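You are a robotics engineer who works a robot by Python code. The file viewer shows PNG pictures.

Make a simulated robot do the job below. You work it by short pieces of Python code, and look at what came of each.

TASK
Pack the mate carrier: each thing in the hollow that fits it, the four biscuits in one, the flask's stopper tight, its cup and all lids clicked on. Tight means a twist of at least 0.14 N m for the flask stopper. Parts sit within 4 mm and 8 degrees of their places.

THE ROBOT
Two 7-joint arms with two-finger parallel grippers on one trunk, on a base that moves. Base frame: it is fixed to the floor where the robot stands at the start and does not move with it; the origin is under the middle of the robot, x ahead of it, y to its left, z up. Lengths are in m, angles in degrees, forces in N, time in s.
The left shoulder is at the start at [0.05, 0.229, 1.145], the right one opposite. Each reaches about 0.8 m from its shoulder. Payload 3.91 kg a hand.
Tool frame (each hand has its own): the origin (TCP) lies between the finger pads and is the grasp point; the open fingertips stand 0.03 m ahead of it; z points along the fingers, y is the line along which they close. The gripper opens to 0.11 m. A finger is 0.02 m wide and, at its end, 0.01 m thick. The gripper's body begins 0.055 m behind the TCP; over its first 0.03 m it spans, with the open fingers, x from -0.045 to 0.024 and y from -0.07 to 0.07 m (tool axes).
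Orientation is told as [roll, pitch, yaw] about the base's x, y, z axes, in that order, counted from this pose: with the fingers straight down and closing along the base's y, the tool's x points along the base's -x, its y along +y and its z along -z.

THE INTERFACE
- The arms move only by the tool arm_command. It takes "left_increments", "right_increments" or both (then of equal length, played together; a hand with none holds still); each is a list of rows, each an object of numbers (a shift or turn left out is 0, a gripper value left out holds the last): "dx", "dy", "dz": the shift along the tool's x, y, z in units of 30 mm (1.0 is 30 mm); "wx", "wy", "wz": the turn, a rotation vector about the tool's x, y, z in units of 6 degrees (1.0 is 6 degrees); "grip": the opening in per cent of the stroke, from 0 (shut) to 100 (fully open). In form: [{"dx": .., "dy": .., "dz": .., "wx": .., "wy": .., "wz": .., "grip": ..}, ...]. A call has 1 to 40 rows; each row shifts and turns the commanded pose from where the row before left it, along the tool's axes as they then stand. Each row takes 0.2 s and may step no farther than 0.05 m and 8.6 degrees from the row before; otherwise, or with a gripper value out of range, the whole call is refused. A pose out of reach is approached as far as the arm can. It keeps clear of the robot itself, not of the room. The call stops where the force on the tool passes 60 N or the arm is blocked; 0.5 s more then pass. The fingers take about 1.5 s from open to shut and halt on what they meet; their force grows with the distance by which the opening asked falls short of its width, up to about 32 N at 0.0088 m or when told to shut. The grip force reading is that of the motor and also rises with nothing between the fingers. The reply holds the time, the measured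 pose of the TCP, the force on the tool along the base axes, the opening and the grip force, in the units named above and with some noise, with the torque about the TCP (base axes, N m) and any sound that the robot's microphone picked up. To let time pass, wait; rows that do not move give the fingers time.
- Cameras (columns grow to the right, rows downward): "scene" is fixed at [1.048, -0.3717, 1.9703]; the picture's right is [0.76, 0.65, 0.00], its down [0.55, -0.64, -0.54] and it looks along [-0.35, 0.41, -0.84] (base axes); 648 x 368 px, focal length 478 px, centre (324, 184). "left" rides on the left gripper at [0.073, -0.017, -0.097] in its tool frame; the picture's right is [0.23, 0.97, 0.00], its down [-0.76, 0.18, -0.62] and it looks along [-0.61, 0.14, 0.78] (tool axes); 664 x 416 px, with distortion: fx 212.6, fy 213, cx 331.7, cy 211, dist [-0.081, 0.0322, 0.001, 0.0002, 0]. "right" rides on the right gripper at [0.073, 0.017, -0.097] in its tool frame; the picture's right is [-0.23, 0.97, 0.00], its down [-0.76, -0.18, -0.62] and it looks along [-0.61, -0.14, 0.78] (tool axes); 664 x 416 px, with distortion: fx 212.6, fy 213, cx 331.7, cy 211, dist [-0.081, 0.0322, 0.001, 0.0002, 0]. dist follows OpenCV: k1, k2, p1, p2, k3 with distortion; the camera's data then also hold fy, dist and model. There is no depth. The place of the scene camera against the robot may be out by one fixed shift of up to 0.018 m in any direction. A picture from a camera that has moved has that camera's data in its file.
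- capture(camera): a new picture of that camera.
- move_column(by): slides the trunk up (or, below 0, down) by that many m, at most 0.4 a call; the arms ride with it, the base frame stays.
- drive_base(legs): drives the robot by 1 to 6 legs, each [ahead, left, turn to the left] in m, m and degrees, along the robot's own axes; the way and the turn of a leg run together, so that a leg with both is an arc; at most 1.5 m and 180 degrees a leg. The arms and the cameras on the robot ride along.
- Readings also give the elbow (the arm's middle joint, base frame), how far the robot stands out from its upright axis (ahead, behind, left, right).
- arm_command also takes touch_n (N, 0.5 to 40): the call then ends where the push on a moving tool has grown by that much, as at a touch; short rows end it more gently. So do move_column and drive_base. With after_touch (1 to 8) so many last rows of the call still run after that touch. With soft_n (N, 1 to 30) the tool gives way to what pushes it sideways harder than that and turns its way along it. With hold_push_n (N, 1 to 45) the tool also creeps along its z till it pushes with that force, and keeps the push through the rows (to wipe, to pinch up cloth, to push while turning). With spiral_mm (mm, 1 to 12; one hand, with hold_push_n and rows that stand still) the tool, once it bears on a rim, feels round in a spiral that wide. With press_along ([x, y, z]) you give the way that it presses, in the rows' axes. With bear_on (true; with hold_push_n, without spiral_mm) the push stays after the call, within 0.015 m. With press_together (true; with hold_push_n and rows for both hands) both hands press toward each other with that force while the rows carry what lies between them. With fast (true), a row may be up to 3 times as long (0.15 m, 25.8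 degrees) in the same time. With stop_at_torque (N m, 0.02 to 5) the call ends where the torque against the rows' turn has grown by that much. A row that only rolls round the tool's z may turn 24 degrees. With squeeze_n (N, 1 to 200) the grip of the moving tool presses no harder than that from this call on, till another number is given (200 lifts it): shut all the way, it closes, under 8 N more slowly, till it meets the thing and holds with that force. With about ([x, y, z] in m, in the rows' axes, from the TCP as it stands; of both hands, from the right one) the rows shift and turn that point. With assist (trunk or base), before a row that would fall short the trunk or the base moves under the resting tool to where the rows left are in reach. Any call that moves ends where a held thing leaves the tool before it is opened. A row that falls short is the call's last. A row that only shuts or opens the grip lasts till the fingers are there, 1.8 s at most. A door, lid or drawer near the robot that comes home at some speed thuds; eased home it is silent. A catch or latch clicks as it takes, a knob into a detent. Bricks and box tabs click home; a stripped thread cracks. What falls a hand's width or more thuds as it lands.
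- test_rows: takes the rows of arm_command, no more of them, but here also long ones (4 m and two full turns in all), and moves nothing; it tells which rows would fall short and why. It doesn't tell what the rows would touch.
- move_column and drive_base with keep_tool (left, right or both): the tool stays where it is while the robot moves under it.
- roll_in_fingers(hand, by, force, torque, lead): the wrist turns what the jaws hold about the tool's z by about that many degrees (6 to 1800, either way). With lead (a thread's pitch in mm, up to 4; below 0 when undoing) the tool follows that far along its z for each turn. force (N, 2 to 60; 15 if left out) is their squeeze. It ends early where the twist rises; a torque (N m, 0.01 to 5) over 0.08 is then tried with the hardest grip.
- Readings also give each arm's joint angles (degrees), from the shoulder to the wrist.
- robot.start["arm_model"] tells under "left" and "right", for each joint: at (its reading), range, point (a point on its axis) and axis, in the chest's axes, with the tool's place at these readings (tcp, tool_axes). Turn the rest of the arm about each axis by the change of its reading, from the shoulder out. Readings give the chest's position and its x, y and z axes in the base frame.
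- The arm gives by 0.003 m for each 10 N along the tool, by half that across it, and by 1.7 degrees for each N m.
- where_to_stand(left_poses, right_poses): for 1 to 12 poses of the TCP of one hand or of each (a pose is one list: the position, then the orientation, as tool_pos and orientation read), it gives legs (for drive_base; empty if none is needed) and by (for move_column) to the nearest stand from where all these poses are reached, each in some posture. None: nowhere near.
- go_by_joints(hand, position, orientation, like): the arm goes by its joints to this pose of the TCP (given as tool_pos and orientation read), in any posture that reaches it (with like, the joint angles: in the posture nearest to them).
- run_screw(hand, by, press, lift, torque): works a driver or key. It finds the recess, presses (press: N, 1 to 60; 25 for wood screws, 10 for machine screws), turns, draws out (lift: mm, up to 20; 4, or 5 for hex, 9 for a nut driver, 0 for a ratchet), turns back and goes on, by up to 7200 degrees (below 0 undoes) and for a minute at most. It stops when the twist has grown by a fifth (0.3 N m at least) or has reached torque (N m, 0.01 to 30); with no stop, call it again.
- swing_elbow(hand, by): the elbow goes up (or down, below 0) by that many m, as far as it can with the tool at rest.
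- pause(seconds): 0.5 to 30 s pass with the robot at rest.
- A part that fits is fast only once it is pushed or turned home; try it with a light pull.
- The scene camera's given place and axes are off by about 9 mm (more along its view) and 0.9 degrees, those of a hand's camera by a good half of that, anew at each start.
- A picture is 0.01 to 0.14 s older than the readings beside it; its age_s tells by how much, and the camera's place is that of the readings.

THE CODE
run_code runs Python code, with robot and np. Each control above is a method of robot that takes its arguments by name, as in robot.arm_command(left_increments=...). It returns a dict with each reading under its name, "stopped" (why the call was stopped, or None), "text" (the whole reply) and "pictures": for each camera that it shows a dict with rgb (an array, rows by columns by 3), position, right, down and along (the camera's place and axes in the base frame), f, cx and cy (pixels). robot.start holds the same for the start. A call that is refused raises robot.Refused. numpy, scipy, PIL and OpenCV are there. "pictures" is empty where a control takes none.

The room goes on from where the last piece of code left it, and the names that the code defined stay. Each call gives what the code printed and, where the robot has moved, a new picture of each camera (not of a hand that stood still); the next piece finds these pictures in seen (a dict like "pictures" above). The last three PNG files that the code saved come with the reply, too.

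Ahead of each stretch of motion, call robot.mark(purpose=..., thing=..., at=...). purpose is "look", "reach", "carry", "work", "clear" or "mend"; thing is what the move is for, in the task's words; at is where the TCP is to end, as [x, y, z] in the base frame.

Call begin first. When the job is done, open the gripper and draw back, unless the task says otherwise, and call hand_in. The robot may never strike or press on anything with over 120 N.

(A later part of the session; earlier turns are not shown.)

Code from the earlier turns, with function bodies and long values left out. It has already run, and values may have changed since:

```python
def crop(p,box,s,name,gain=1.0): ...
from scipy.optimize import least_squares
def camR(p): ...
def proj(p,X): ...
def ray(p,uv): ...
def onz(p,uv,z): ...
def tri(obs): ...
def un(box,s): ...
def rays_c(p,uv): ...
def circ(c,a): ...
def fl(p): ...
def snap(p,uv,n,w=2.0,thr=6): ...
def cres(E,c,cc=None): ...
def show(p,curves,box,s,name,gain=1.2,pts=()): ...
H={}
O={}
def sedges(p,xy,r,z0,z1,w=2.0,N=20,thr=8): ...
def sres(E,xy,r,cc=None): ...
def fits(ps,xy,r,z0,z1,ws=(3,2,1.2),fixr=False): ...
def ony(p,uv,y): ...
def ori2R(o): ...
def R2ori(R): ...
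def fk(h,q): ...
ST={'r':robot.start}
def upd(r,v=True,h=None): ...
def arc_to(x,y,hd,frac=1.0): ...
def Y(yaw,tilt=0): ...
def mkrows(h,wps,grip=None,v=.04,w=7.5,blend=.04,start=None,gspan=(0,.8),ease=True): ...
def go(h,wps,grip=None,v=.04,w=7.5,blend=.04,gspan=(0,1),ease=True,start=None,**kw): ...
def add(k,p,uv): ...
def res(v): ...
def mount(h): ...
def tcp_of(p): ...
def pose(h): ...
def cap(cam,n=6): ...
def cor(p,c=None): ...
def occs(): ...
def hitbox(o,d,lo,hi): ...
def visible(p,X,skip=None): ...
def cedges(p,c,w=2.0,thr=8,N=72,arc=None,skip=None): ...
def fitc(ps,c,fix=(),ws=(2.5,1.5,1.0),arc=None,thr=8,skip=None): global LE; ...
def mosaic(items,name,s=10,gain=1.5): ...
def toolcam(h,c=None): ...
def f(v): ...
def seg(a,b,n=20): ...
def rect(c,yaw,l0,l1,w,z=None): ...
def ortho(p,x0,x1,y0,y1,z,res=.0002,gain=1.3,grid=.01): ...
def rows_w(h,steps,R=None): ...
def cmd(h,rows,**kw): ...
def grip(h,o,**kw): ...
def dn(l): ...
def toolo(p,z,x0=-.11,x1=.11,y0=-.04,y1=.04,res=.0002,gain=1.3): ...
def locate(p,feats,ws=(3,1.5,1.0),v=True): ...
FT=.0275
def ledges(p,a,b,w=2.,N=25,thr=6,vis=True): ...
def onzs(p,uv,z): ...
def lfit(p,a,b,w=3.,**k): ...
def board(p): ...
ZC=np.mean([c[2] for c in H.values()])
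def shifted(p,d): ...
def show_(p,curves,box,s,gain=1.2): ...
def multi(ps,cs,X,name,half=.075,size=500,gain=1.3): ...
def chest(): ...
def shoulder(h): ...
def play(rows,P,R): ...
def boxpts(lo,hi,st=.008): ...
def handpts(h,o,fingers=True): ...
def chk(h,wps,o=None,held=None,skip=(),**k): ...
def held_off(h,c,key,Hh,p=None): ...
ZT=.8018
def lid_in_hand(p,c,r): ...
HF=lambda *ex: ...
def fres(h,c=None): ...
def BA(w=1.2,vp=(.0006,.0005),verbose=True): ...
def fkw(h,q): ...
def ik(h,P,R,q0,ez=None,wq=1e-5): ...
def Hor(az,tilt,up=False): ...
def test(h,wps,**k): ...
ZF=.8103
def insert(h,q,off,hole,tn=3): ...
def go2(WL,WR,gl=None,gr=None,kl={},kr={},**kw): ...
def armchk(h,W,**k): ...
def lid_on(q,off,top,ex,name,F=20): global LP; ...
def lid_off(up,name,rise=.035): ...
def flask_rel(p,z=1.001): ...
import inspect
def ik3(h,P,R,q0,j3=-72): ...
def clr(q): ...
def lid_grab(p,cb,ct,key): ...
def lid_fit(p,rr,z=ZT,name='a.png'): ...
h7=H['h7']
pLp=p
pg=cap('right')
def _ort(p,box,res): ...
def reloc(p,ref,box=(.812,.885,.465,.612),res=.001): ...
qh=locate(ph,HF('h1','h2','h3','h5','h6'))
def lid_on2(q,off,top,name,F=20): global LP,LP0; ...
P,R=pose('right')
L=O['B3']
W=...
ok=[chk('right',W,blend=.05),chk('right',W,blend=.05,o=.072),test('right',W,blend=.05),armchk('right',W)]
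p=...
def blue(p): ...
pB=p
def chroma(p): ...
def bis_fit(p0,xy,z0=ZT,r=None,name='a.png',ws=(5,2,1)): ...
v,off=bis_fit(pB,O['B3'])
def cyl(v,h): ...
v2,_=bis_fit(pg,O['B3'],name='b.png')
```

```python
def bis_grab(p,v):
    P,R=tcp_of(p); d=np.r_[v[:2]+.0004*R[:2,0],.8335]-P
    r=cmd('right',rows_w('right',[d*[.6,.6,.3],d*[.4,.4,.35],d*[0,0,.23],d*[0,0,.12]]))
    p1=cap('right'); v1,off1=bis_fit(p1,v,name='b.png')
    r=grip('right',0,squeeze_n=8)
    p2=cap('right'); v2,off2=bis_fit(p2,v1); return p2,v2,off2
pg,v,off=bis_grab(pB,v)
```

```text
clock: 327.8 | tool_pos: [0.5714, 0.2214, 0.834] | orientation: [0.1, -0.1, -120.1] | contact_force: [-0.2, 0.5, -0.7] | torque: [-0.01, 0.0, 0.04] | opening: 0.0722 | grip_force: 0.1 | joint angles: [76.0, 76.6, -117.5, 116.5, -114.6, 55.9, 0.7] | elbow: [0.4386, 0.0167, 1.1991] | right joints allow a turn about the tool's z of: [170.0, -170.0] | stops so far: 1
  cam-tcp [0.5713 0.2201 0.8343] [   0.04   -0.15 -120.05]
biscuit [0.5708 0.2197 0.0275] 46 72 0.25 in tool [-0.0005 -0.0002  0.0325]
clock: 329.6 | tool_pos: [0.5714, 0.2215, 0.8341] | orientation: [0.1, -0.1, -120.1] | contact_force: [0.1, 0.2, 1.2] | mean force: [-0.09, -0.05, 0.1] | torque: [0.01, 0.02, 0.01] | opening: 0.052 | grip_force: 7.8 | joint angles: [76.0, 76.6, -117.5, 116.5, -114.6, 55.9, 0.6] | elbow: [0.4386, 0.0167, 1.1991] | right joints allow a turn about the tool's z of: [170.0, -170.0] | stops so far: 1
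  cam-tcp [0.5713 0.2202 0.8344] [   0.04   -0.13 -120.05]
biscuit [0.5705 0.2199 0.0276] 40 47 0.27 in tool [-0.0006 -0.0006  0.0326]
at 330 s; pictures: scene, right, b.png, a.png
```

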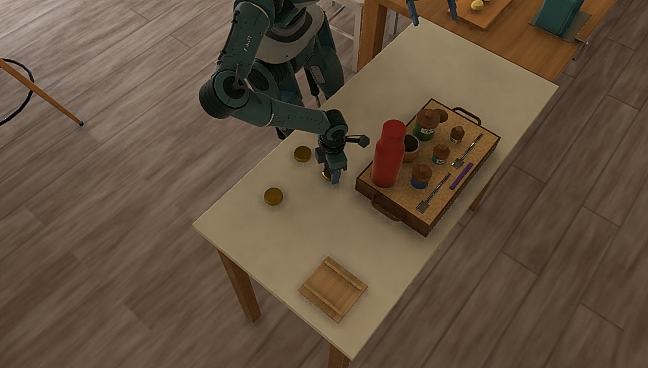

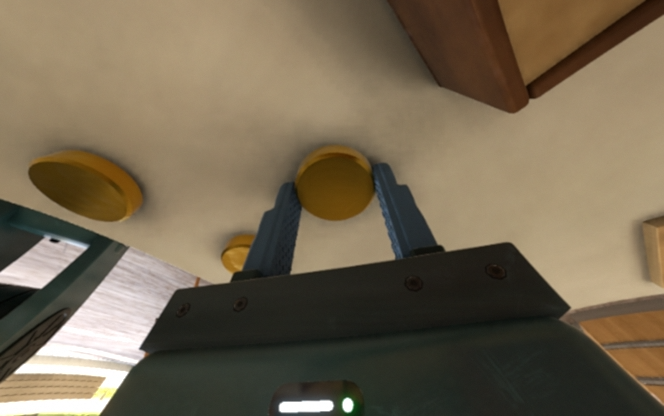

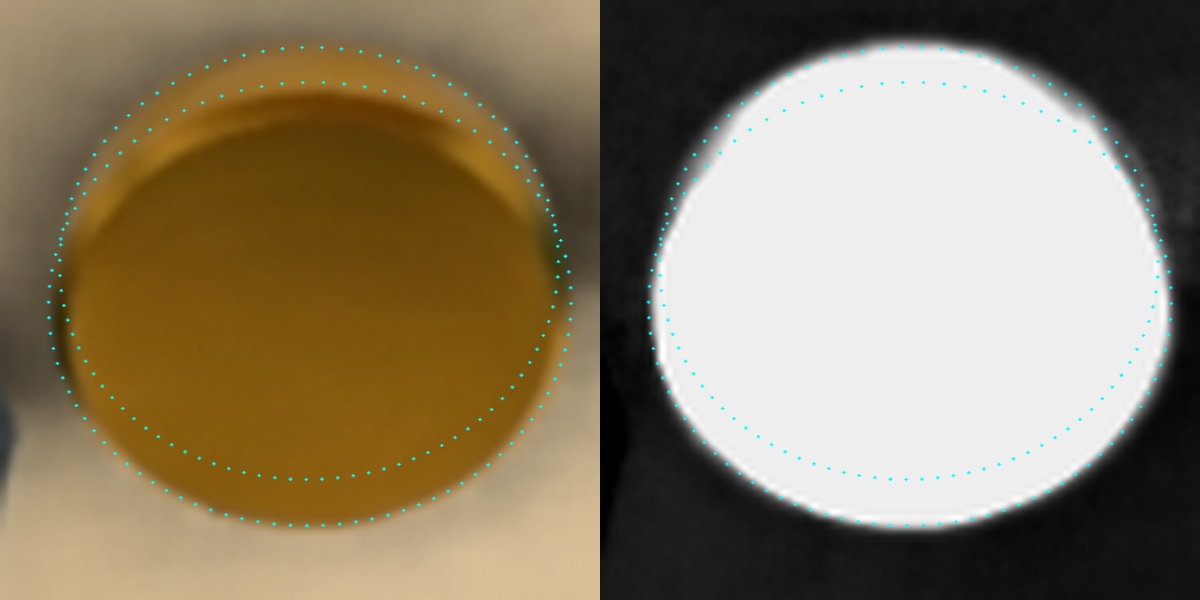

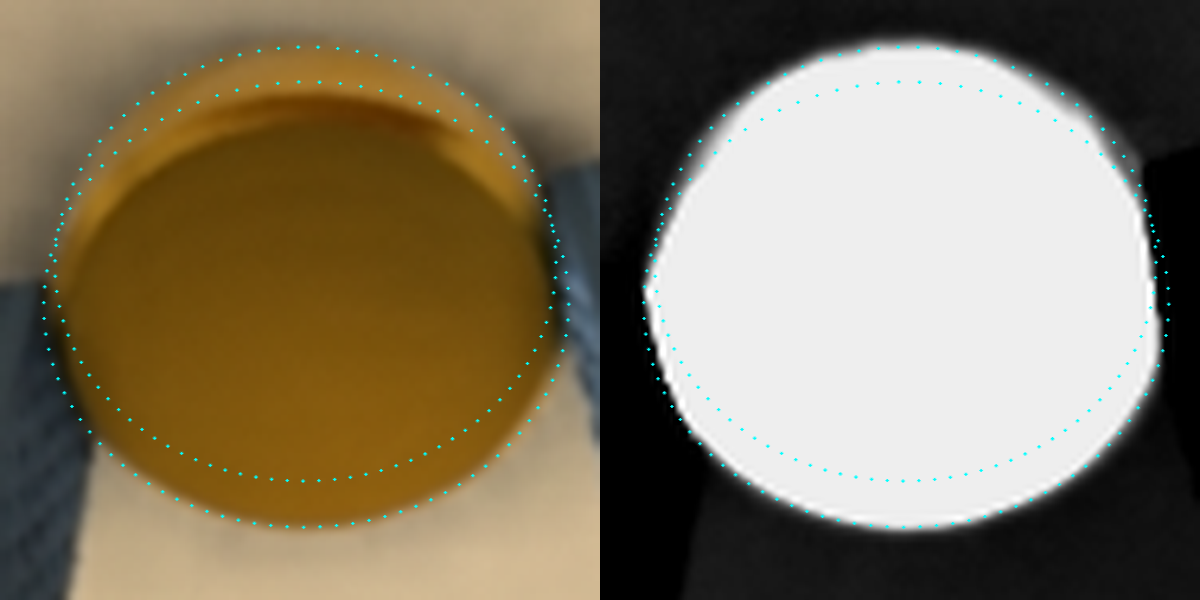

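```python
h4=H['h4']; off=np.array([.0004,0,.0324]); O.pop('B3',None); P,R=pose('right'); T=h4[:3]-Y(240)@off+[0,0,.014]
W=[([P[0]-.005,P[1]+.01,.885],None),([.56,.40,.92],None),([.60,.565,.945],None),([T[0],T[1],.945],None),(T,Y(240))]
ok=[chk('right',W,held=(.026,.0324),blend=.05),test('right',W,blend=.05),armchk('right',W)]; print(ok)
def bis_hover(off):
    p=cap('right'); q=reloc(p,qh,box=(.745,.885,.55,.612)); P,R=tcp_of(q); b=P+R@off; print('off hole',(b-h4[:3])*1000)
    q2=dict(q); q2['occ']=[]; c=fitc([q2],h4,fix=(2,3),arc=(0,55),ws=(1.5,1)); print(c,(c[0]-h4)*1000)
    multi([q,q],[h4,np.r_[b+[0,0,.001],.026]],h4[:3]+[0,0,.01],'a.png',size=650,half=.045,gain=1.4); return q
if all(ok):
    robot.mark(purpose='carry',thing="biscuit",at=[float(h4[0]),float(h4[1]),.887])
    r=go('right',W,blend=.05)
    print(clr(np.array(r['right_joint angles'])))
    q=bis_hover(off)
    pl=cap('left'); multi([pl],[],h4[:3]+[0,0,.02],'b.png',size=800,half=.05,gain=1.4)
```

```text
reach 0.304..0.508 {'yerba': 19, 'flask': 22, 'peel': 34, 'carrier': 12}
16 every row is in reach
arm-flask clearance 0.058 [  87.   14. -112.   75.  -87.   68.   14.] [0.6031 0.3019 1.2087]
[np.True_, True, np.True_]
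clock: 333.2 | tool_pos: [0.7015, 0.5637, 0.9062] | orientation: [-0.1, 0.2, -119.9] | contact_force: [-0.2, 0.6, -0.3] | torque: [-0.03, 0.02, -0.03] | opening: 0.052 | grip_force: 8.0 | joint angles: [79.6, 15.5, -99.3, 74.6, -96.7, 75.6, 13.0] | elbow: [0.5981, 0.2928, 1.1711] | right joints allow a turn about the tool's z of: [160.0, -180.0] | stops so far: 1
  rows 16 err mm [-1.   0.5 -0.6] deg [ 0.25 -0.07 -0.02]
(array([0.0758, 0.0558, 0.0788, 0.196 ]), array([0.5985, 0.2917, 1.172 ]), array([0.7026, 0.5634, 1.0961]))
reloc mm [0.59 0.36 0.62] res 0.0069 of 0.0192 [0.7001 0.5639 0.9058]
off hole [-0.3232  1.0105 14.0061]
(array([0.6999, 0.5634, 0.8594, 0.0276]), 0.01, 72) [-0.7411 -0.0269  0.      0.    ]
at 333 s; pictures: scene, right, a.png, b.png
```

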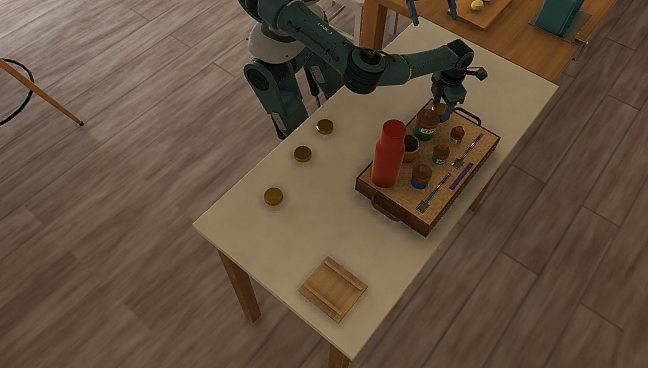

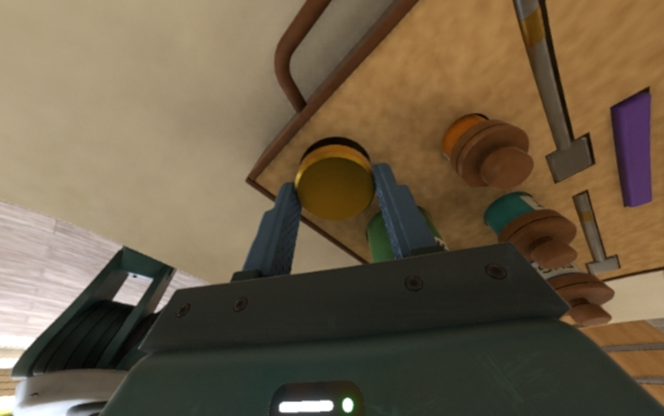

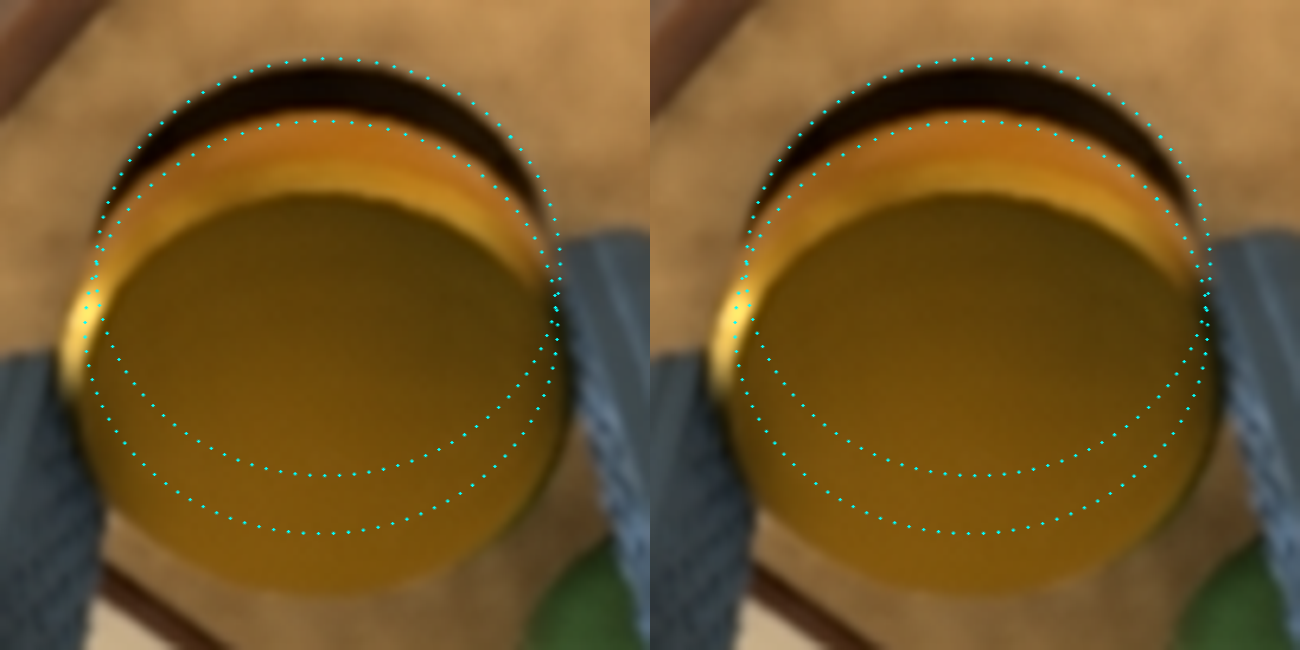

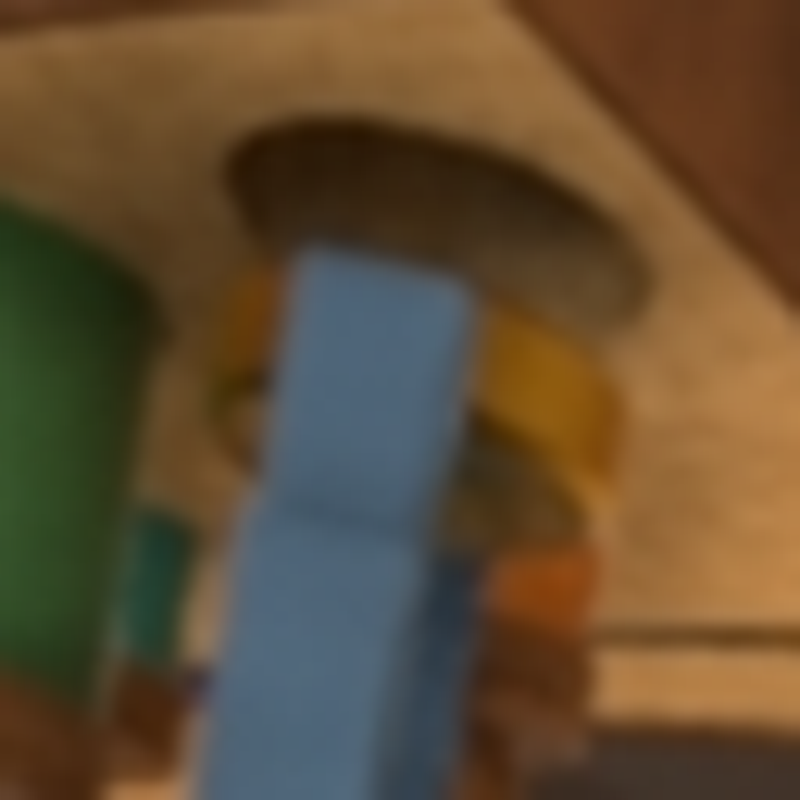

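```python
QB=q
def bis_down(d,gap):
    a=(gap-2.5)/3000
    st=[[d[0]*.6,d[1]*.6,-a],[d[0]*.4,d[1]*.4,-a],[0,0,-a]]+dn([1.5,1.5,1.2,1,1,1,.8,.8,.8,.8,-.4])
    r=cmd('right',rows_w('right',st),touch_n=2,after_touch=1)
    p=cap('right'); q=reloc(p,QB,box=(.672,.80,.597,.612)); q=reloc(p,QB,box=(.745,.86,.55,.612)); P,R=tcp_of(q); print('tips over cork',(P[2]-FT-ZC)*1000,'tcp-hole',(P-h4[:3])[:2]*1000)
    return p
p=bis_down(np.array([-.0003,-.0012]),14.0)
mosaic([(QB,(280,120,390,235)),(p,(280,120,390,235))],'a.png',s=6)
pl=cap('left'); multi([pl],[],h4[:3]+[0,0,.02],'b.png',size=800,half=.05,gain=1.4)
```

```text
clock: 336.0 | tool_pos: [0.6998, 0.564, 0.8872] | orientation: [-0.1, 0.2, -119.9] | contact_force: [0.0, 1.3, 0.8] | torque: [-0.01, -0.02, 0.01] | opening: 0.052 | grip_force: 7.7 | joint angles: [77.9, 15.2, -100.1, 73.5, -97.8, 74.0, 12.6] | elbow: [0.5953, 0.2948, 1.1628] | right joints allow a turn about the tool's z of: [160.0, -180.0] | a touch in row 10; it went on from row 14 | stops so far: 1
  cam-tcp [0.7001 0.562  0.8876] [  -0.12    0.17 -119.98]
reloc mm [-0.66  0.36  0.86] res 0.0099 of 0.1391 [0.6994 0.5624 0.8885]
reloc mm [-0.98  0.3   0.2 ] res 0.0029 of 0.0212 [0.6991 0.5623 0.8878]
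tips over cork 0.9031854128865868 tcp-hole [-1.5377 -1.0604]
at 336 s; pictures: scene, right, a.png, b.png
```

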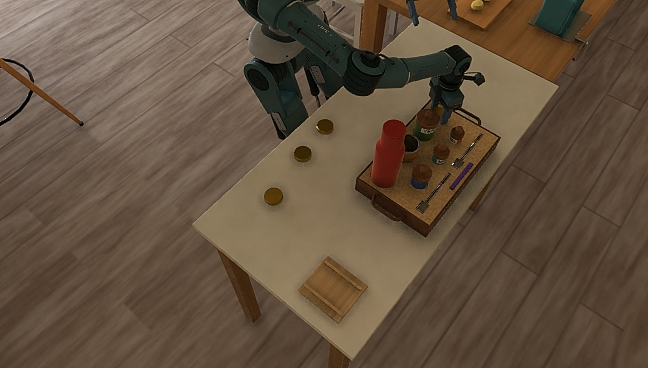

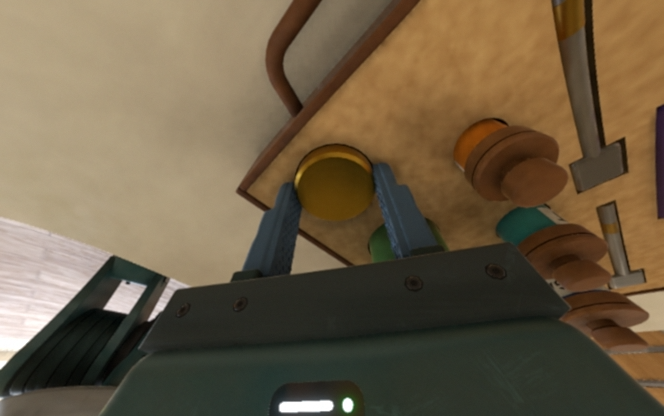

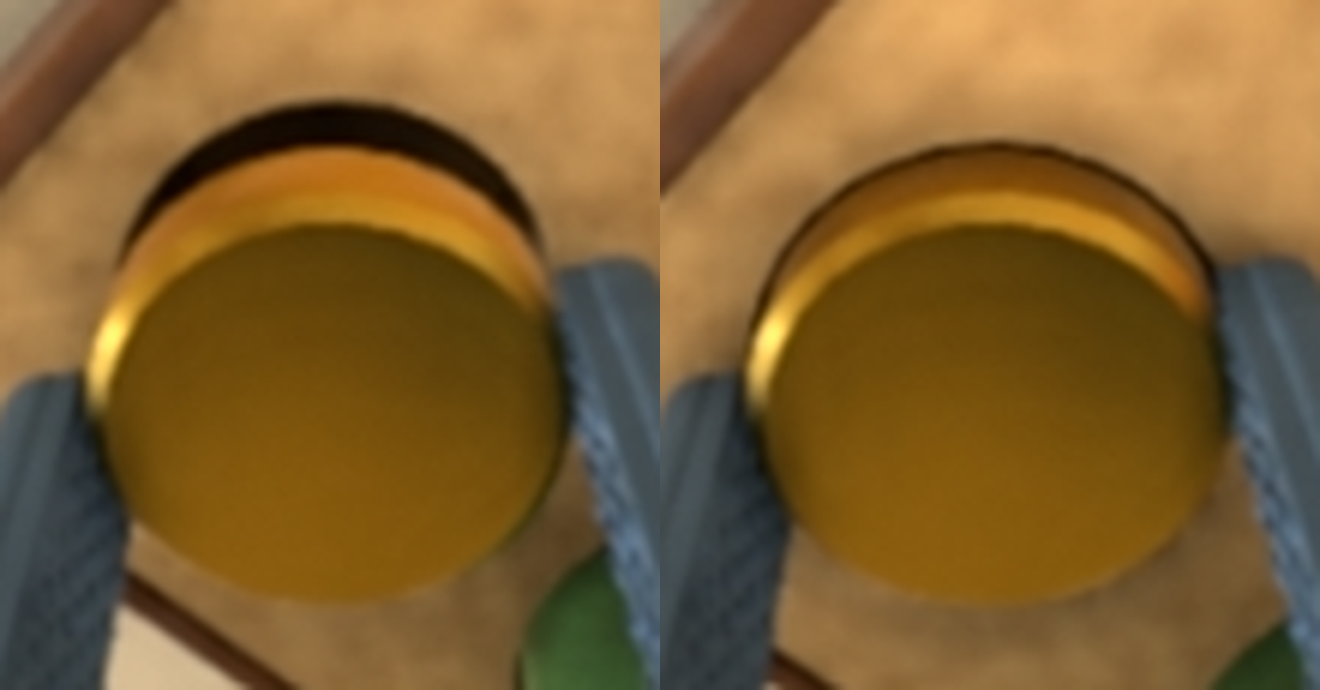

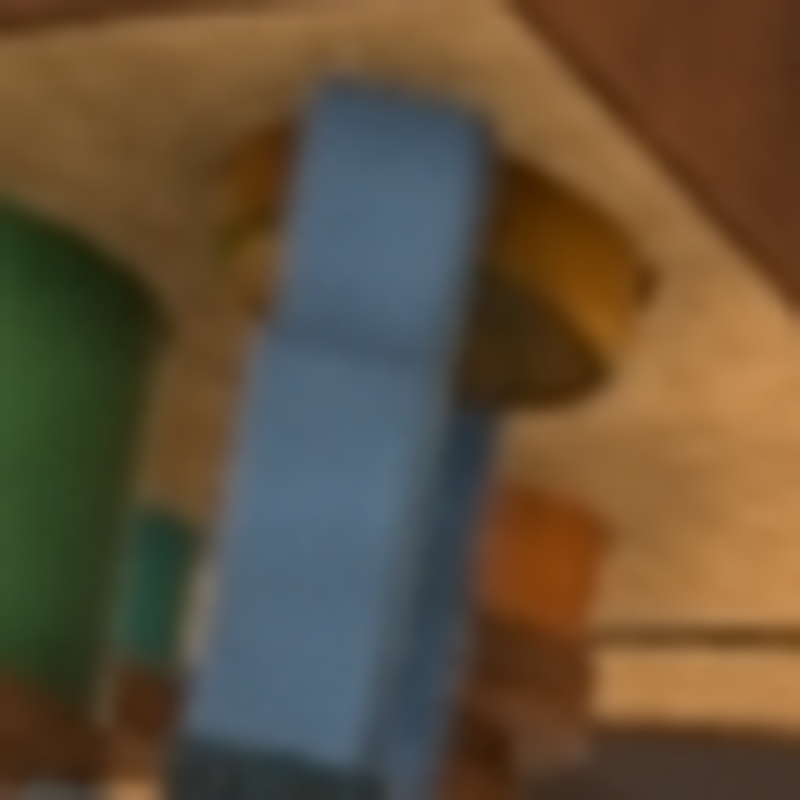

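```python
PIN=p; P,R=pose('right'); robot.mark(purpose='clear',thing='biscuit',at=[float(P[0]),float(P[1]),.94])
r=grip('right',.066)
def bis_look():
    p=cap('right',10); q=reloc(p,QB,box=(.745,.86,.55,.612))
    mosaic([(p,(280,120,390,235))],'a.png',s=8,gain=2.2)
    ps=cap('scene',10); multi([ps,cap('left')],[],h4[:3],'b.png',size=600,half=.05,gain=2); return q
q1=bis_look()
```

```text
clock: 336.6 | tool_pos: [0.6997, 0.564, 0.8872] | orientation: [-0.1, 0.1, -119.9] | contact_force: [-0.1, -1.6, 1.3] | mean force: [-0.07, 0.07, 0.18] | torque: [0.01, -0.01, 0.05] | opening: 0.0659 | grip_force: 0.0 | joint angles: [77.9, 15.2, -100.1, 73.5, -97.8, 74.0, 12.7] | elbow: [0.5953, 0.2948, 1.1628] | right joints allow a turn about the tool's z of: [160.0, -180.0] | stops so far: 1
  cam-tcp [0.7    0.562  0.8876] [  -0.12    0.15 -119.97]
reloc mm [-0.97  0.27  0.19] res 0.0033 of 0.0212 [0.699  0.5623 0.8878]
at 337 s; pictures: scene, right, a.png, b.png
```

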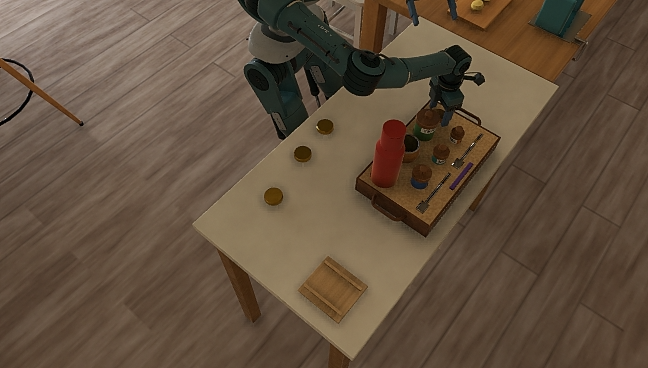

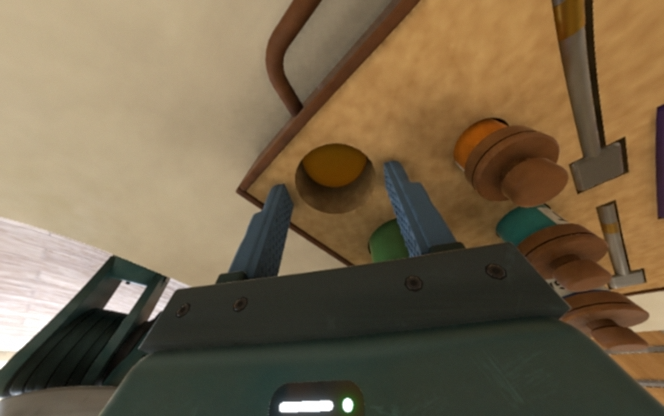

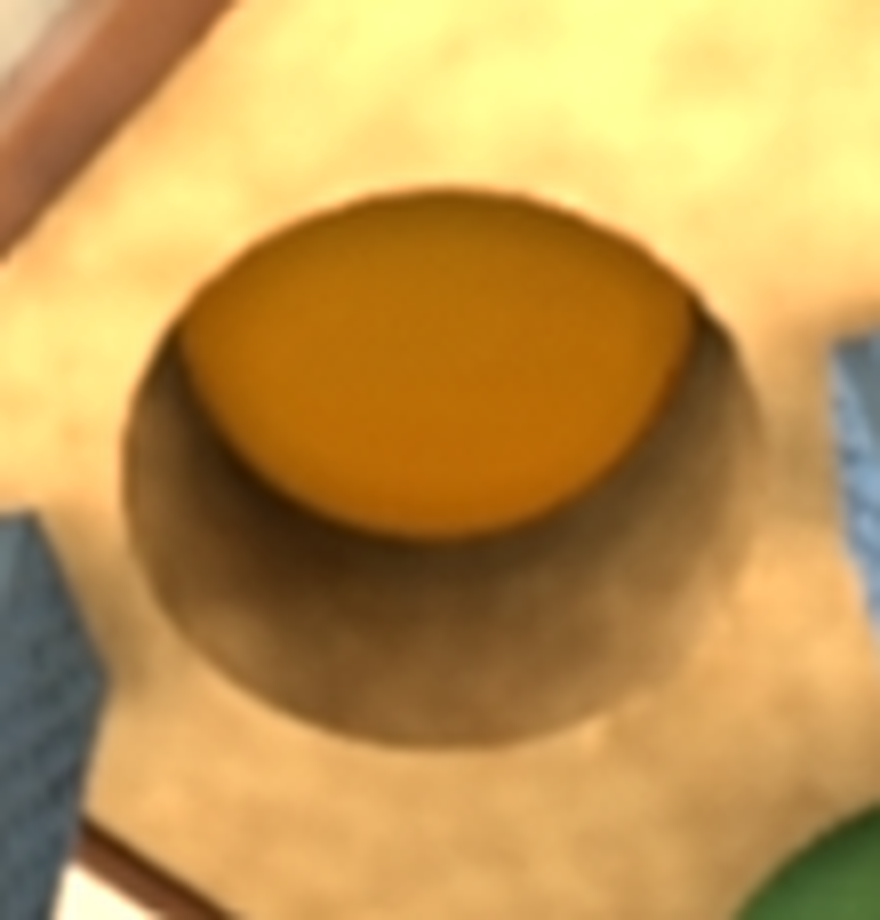

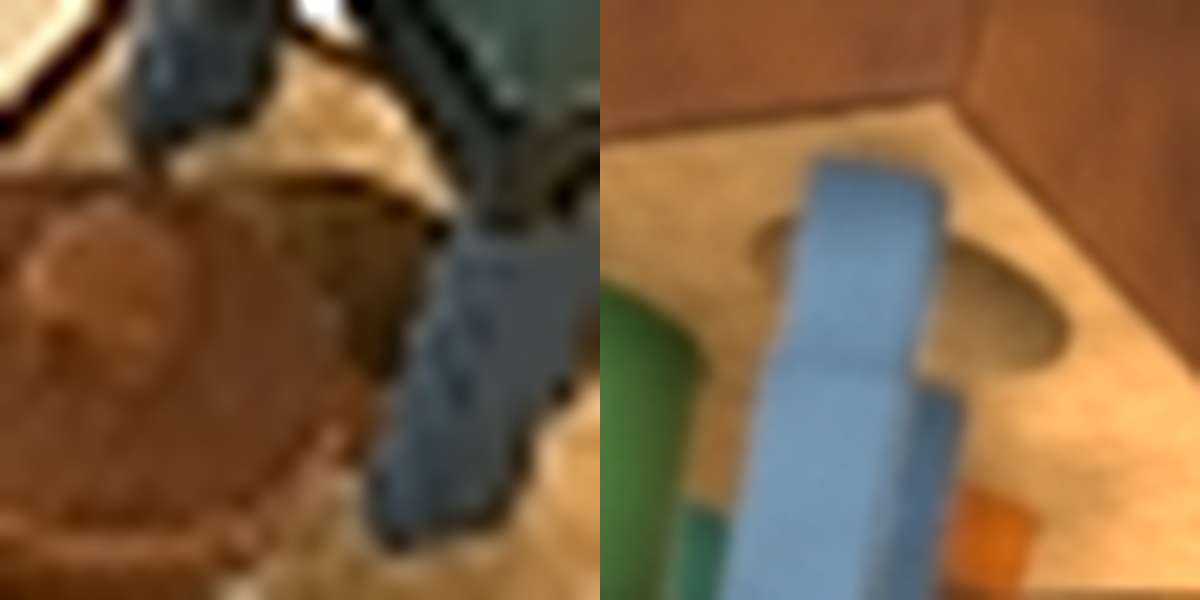

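```python
def bis_depth(q,z):
    q=dict(q); q['occ']=[]; c=fitc([q],np.r_[h4[:2]-[.0005,.0002],z,.0258],fix=(0,1,3),arc=(180,70),ws=(4,2,1)); c2=fitc([q],c[0],fix=(3,),arc=(180,75),ws=(1.5,1)); print('top',c,c2)
bis_depth(q1,.822)
qq=dict(q1); qq['occ']=[]; print('hole',fitc([qq],h4,fix=(2,),ws=(2,1)))
def to_bis(key,mid):
    global p,v,pB
    P,R=pose('right'); L=O[key]
    W=[([P[0],P[1],.935],None),([.59,.565,.93],None)]+[(m,None) for m in mid]+[([L[0],L[1],.858],Y(240))]
    ok=[chk('right',W,blend=.05,skip=('carrier',)),chk('right',W,blend=.05,o=.072,skip=('carrier',)),test('right',W,blend=.05),armchk('right',W)]; print(ok)
    if all(ok):
        robot.mark(purpose='reach',thing="biscuit",at=[float(L[0]),float(L[1]),.833])
        r=go('right',W,blend=.05,grip=.072,gspan=(.5,1))
        pB=cap('right'); v,_=bis_fit(pB,L)
to_bis('B1',[[.452,.348,.878]])
```

```text
top (array([0.7001, 0.5632, 0.8244, 0.0258]), 0.34, 41) (array([0.6977, 0.5627, 0.8207, 0.0258]), 0.04, 72)
hole (array([0.6999, 0.5634, 0.8594, 0.0277]), 0.1, 64)
reach 0.236..0.511 {'B1': 19, 'yerba': 7, 'peel': 25, 'peelknob': 33, 'carrier': 2}
reach 0.236..0.511 {'B1': 20, 'yerba': 7, 'peel': 22, 'peelknob': 30, 'carrier': 2}
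14 every row is in reach
arm-flask clearance 0.052 [  81.   57. -134.  141. -136.   65.   49.] [0.5212 0.084  1.1885]
[np.True_, np.True_, True, np.True_]
clock: 339.8 | tool_pos: [0.4468, 0.3378, 0.8588] | orientation: [0.1, -0.1, -120.0] | contact_force: [0.2, -0.5, 0.3] | torque: [-0.02, 0.0, 0.0] | opening: 0.0719 | grip_force: 0.1 | joint angles: [70.0, 61.3, -120.6, 140.5, -135.7, 70.1, 42.7] | elbow: [0.4942, 0.0697, 1.1625] | right joints allow a turn about the tool's z of: [140.0, -230.0] | stops so far: 1
  rows 14 err mm [-0.1 -2.2  0.7] deg [-0.17  0.04  0.07]
biscuit [0.4465 0.3368 0.027 ] 61 72 0.17 in tool [-0.0005 -0.0005  0.0569]
at 340 s; pictures: scene, right, a.png
```

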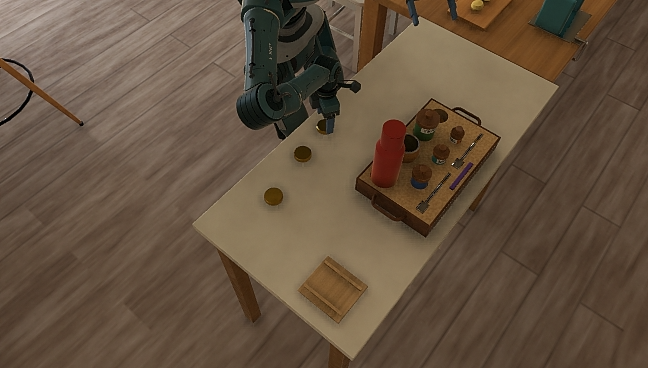

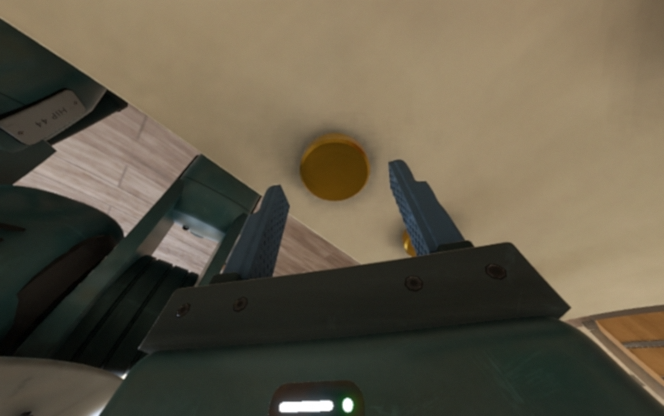

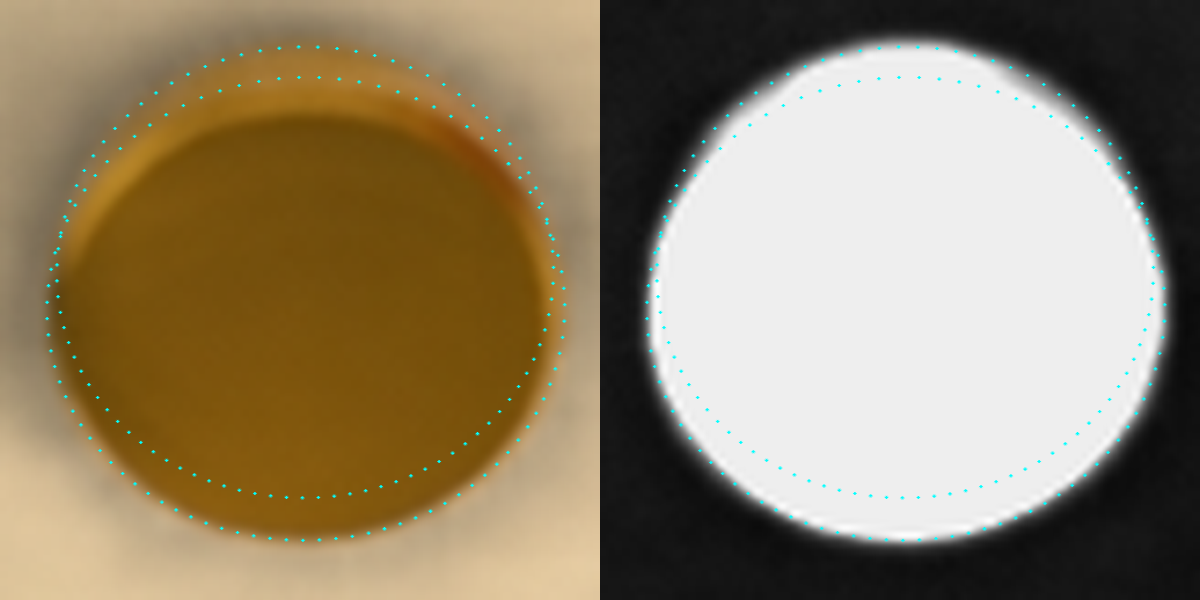

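```python
H4=np.array([.6999,.5634,ZC])
def bis_carry(key,mid):
    global pg,v,off,q,D4
    pg,v,o=bis_grab(pB,v)
    if abs(ST['r']['right_opening']-.052)>.002 or abs(o[0])>.004: print('check grip'); return
    off=np.array([o[0]+.0014,0,o[2]]); O.pop(key,None); P,R=pose('right'); T=H4-Y(240)@off+[0,0,.012]
    W=[(m,None) for m in mid]+[([.60,.572,.94],None),([T[0],T[1],.94],None),(T,Y(240))]
    ok=[chk('right',W,held=(.026,.0324),blend=.05),test('right',W,blend=.05),armchk('right',W)]; print(ok)
    if all(ok):
        robot.mark(purpose='carry',thing="biscuit",at=[float(h4[0]),float(h4[1]),.887])
        r=go('right',W,blend=.05)
        p=cap('right'); q=reloc(p,QB,box=(.745,.86,.55,.612)); P,R=tcp_of(q); D4=P+R@off-H4; print('off hole',D4*1000)
        q2=dict(q); q2['occ']=[]; c=fitc([q2],h4,fix=(2,3),arc=(0,55),ws=(1.5,1)); print((c[0][:3]-H4)*1000)
        mosaic([(QB,(280,120,390,235)),(p,(280,120,390,235))],'b.png',s=6)
bis_carry('B1',[[.453,.348,.875]])
```

```text
clock: 341.0 | tool_pos: [0.4467, 0.3391, 0.8327] | orientation: [0.1, -0.2, -120.0] | contact_force: [0.4, -0.5, 0.0] | torque: [-0.01, 0.0, -0.03] | opening: 0.0719 | grip_force: 0.1 | joint angles: [66.3, 59.1, -121.2, 136.3, -139.0, 67.7, 43.4] | elbow: [0.4975, 0.0724, 1.15] | right joints allow a turn about the tool's z of: [140.0, -230.0] | stops so far: 1
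  cam-tcp [0.4465 0.3397 0.8331] [   0.1    -0.02 -120.  ]
biscuit [0.4456 0.3379 0.0275] 54 72 0.28 in tool [-0.002   0.0001  0.0313]
clock: 342.8 | tool_pos: [0.4467, 0.3392, 0.8328] | orientation: [0.0, -0.1, -120.0] | contact_force: [-0.7, 0.3, -0.4] | mean force: [0.25, -0.15, -0.05] | torque: [-0.01, 0.02, -0.02] | opening: 0.0518 | grip_force: 8.4 | joint angles: [66.3, 59.1, -121.1, 136.3, -139.0, 67.7, 43.4] | elbow: [0.4975, 0.0724, 1.15] | right joints allow a turn about the tool's z of: [140.0, -230.0] | stops so far: 1
  cam-tcp [0.4464 0.3397 0.8331] [   0.08   -0.01 -120.  ]
biscuit [0.4451 0.338  0.0275] 45 47 0.22 in tool [-0.0021 -0.0003  0.0313]
reach 0.242..0.509 {'yerba': 18, 'peel': 34, 'carrier': 9}
14 every row is in reach
arm-flask clearance 0.077 [  85.   14. -109.   75.  -89.   69.   14.] [0.6022 0.3004 1.1989]
[np.True_, True, np.True_]
clock: 346.1 | tool_pos: [0.7003, 0.5633, 0.9041] | orientation: [0.1, -0.1, -120.0] | contact_force: [-0.2, 0.6, -0.2] | torque: [-0.01, 0.02, 0.03] | opening: 0.0518 | grip_force: 8.1 | joint angles: [79.4, 15.4, -99.4, 74.5, -96.8, 75.8, 13.0] | elbow: [0.5961, 0.2961, 1.17] | right joints allow a turn about the tool's z of: [160.0, -180.0] | stops so far: 1
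  rows 14 err mm [-1.  -0.7  0.4] deg [-0.13 -0.01  0.05]
reloc mm [-0.04  0.07  0.65] res 0.0022 of 0.0222 [0.6992 0.5634 0.9038]
off hole [-1.0453 -0.6968 13.0662]
[ 0.1742  0.0368 -0.006 ]
at 346 s; pictures: scene, right, a.png, b.png
```

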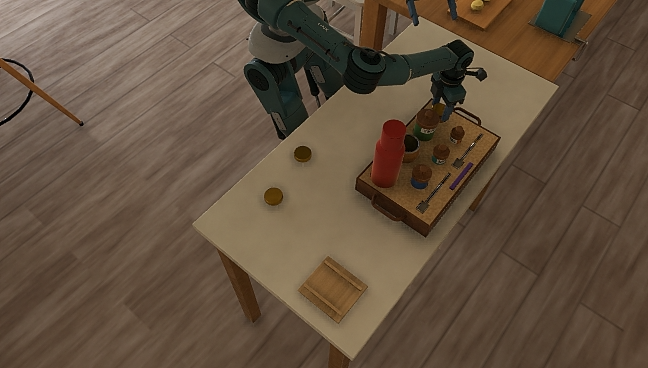

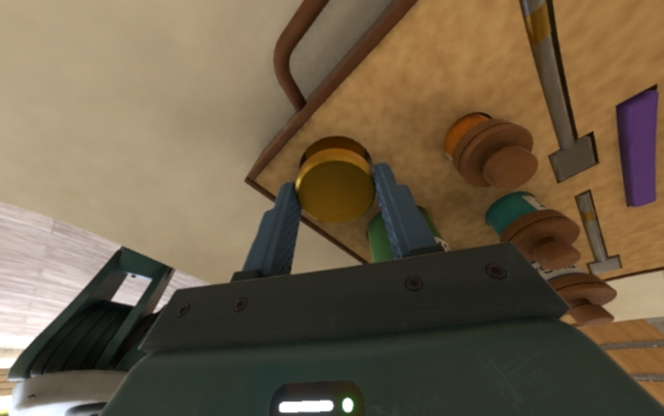

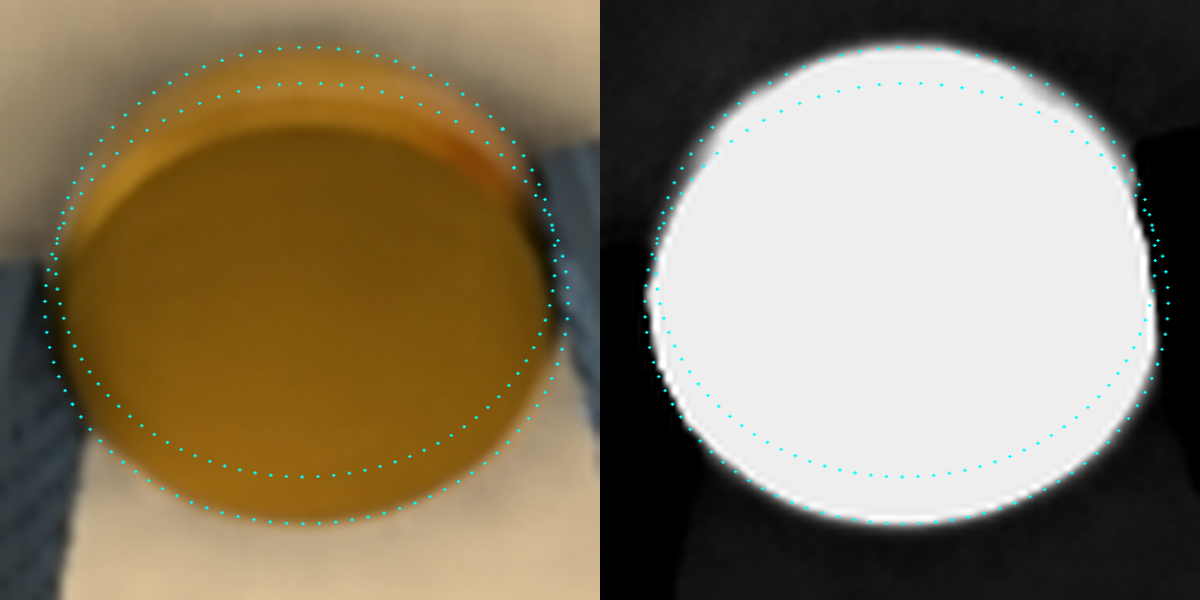

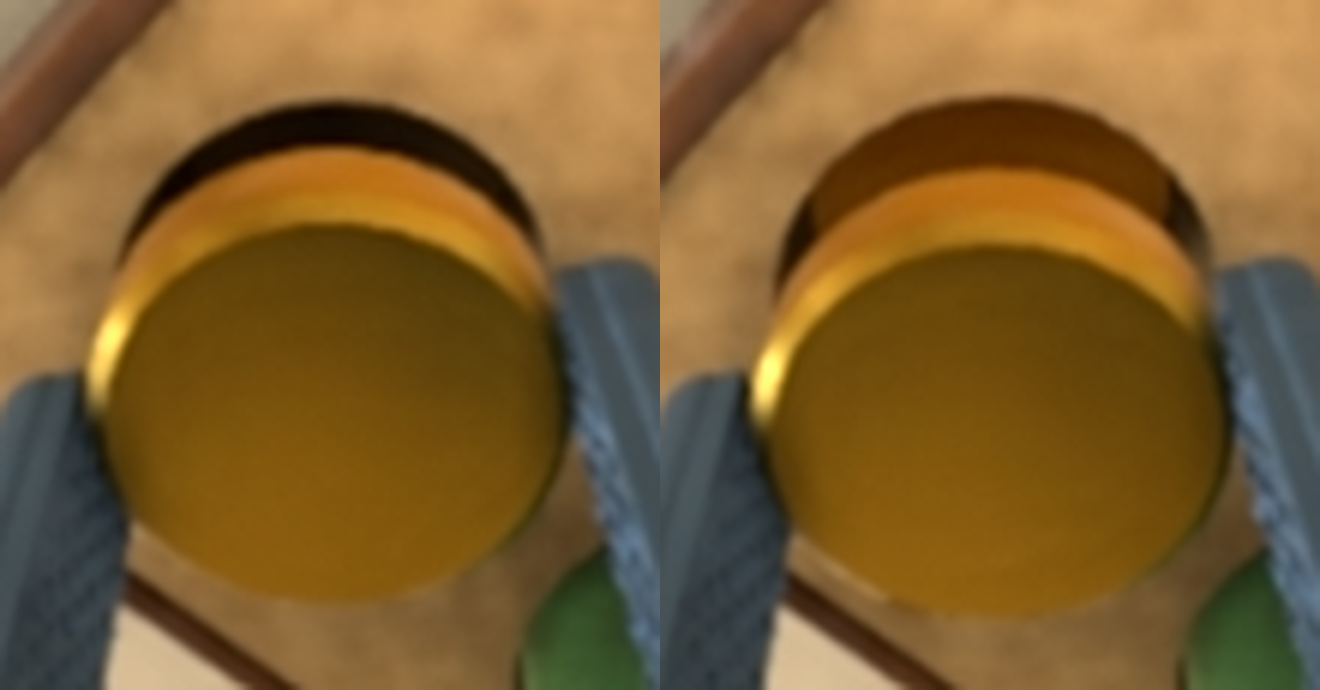

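```python
PH=q
p=bis_down(-D4[:2]+[.0002,.0003],D4[2]*1000)
mosaic([(PH,(280,120,390,235)),(p,(280,120,390,235))],'a.png',s=6)
pl=cap('left'); multi([pl],[],h4[:3]+[0,0,.02],'b.png',size=600,half=.05,gain=1.4)
```

```text
clock: 348.7 | tool_pos: [0.7024, 0.5639, 0.8881] | orientation: [0.0, -0.1, -120.0] | contact_force: [0.8, -0.3, 0.4] | torque: [0.0, 0.02, 0.0] | opening: 0.0518 | grip_force: 8.0 | joint angles: [77.8, 14.4, -100.0, 72.2, -97.6, 74.3, 12.1] | elbow: [0.592, 0.2985, 1.1621] | right joints allow a turn about the tool's z of: [160.0, -180.0] | a touch in row 9; it went on from row 14 | stops so far: 1
  cam-tcp [0.7019 0.5645 0.8873] [   0.03   -0.23 -119.98]
reloc mm [-0.35 -0.    0.21] res 0.0089 of 0.1396 [0.7015 0.5645 0.8875]
reloc mm [-0.71  0.    0.43] res 0.0027 of 0.0222 [0.7011 0.5645 0.8877]
tips over cork 0.795390937903262 tcp-hole [0.5141 1.1522]
at 349 s; pictures: scene, right, a.png, b.png
```

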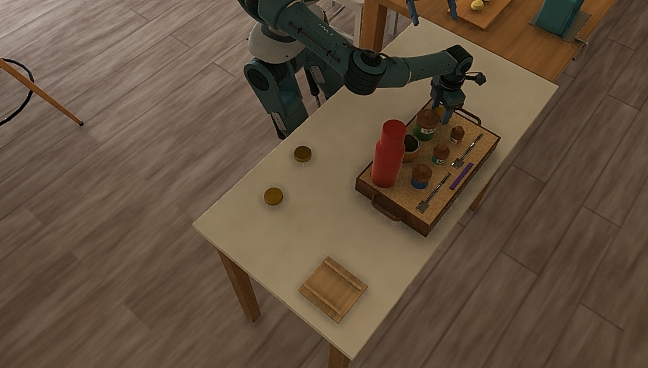

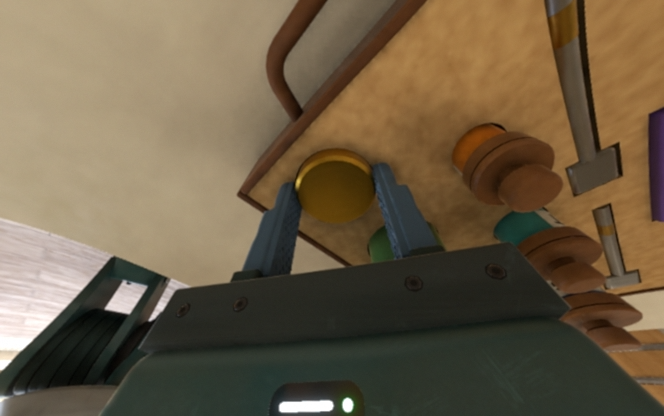

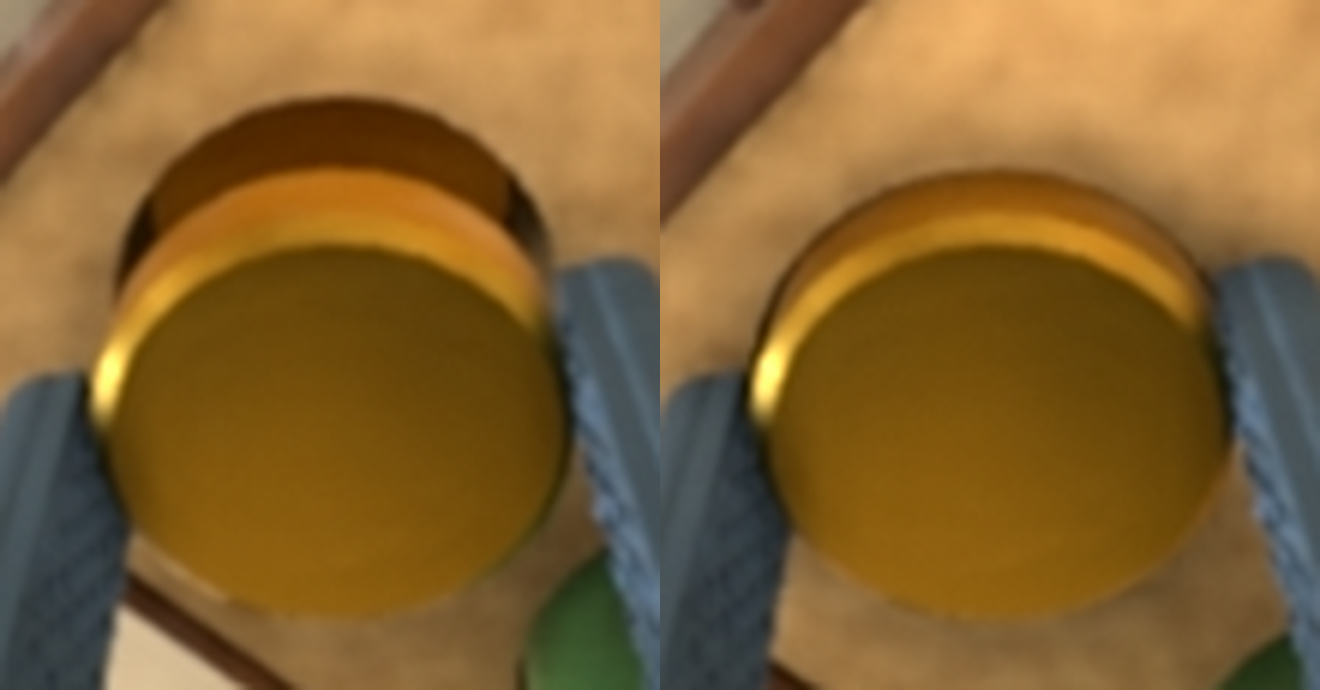

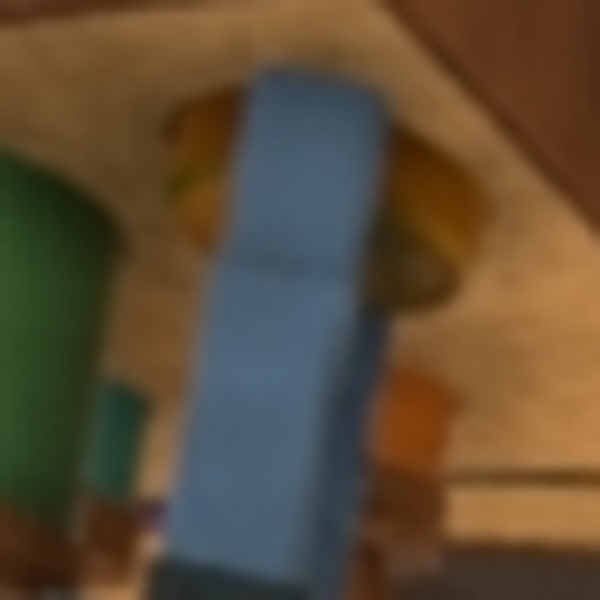

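```python
P,R=pose('right'); robot.mark(purpose='clear',thing='biscuit',at=[float(P[0]),float(P[1]),.935])
r=grip('right',.066); q2=bis_look(); bis_depth(q2,.836)
```

```text
clock: 349.3 | tool_pos: [0.7024, 0.5639, 0.8881] | orientation: [0.0, -0.1, -120.0] | contact_force: [0.0, 0.5, 0.5] | mean force: [0.16, -0.12, -0.07] | torque: [0.0, -0.02, -0.02] | opening: 0.0658 | grip_force: 0.0 | joint angles: [77.8, 14.4, -100.0, 72.2, -97.6, 74.3, 12.1] | elbow: [0.592, 0.2985, 1.1621] | right joints allow a turn about the tool's z of: [160.0, -180.0] | stops so far: 1
  cam-tcp [0.7019 0.5645 0.8873] [   0.02   -0.22 -119.98]
reloc mm [-0.69 -0.03  0.39] res 0.0033 of 0.0222 [0.7012 0.5645 0.8877]
top (array([0.7001, 0.5632, 0.837 , 0.0258]), 0.12, 68) (array([0.6991, 0.5617, 0.8346, 0.0258]), 0.09, 66)
at 349 s; pictures: scene, right, a.png, b.png
```

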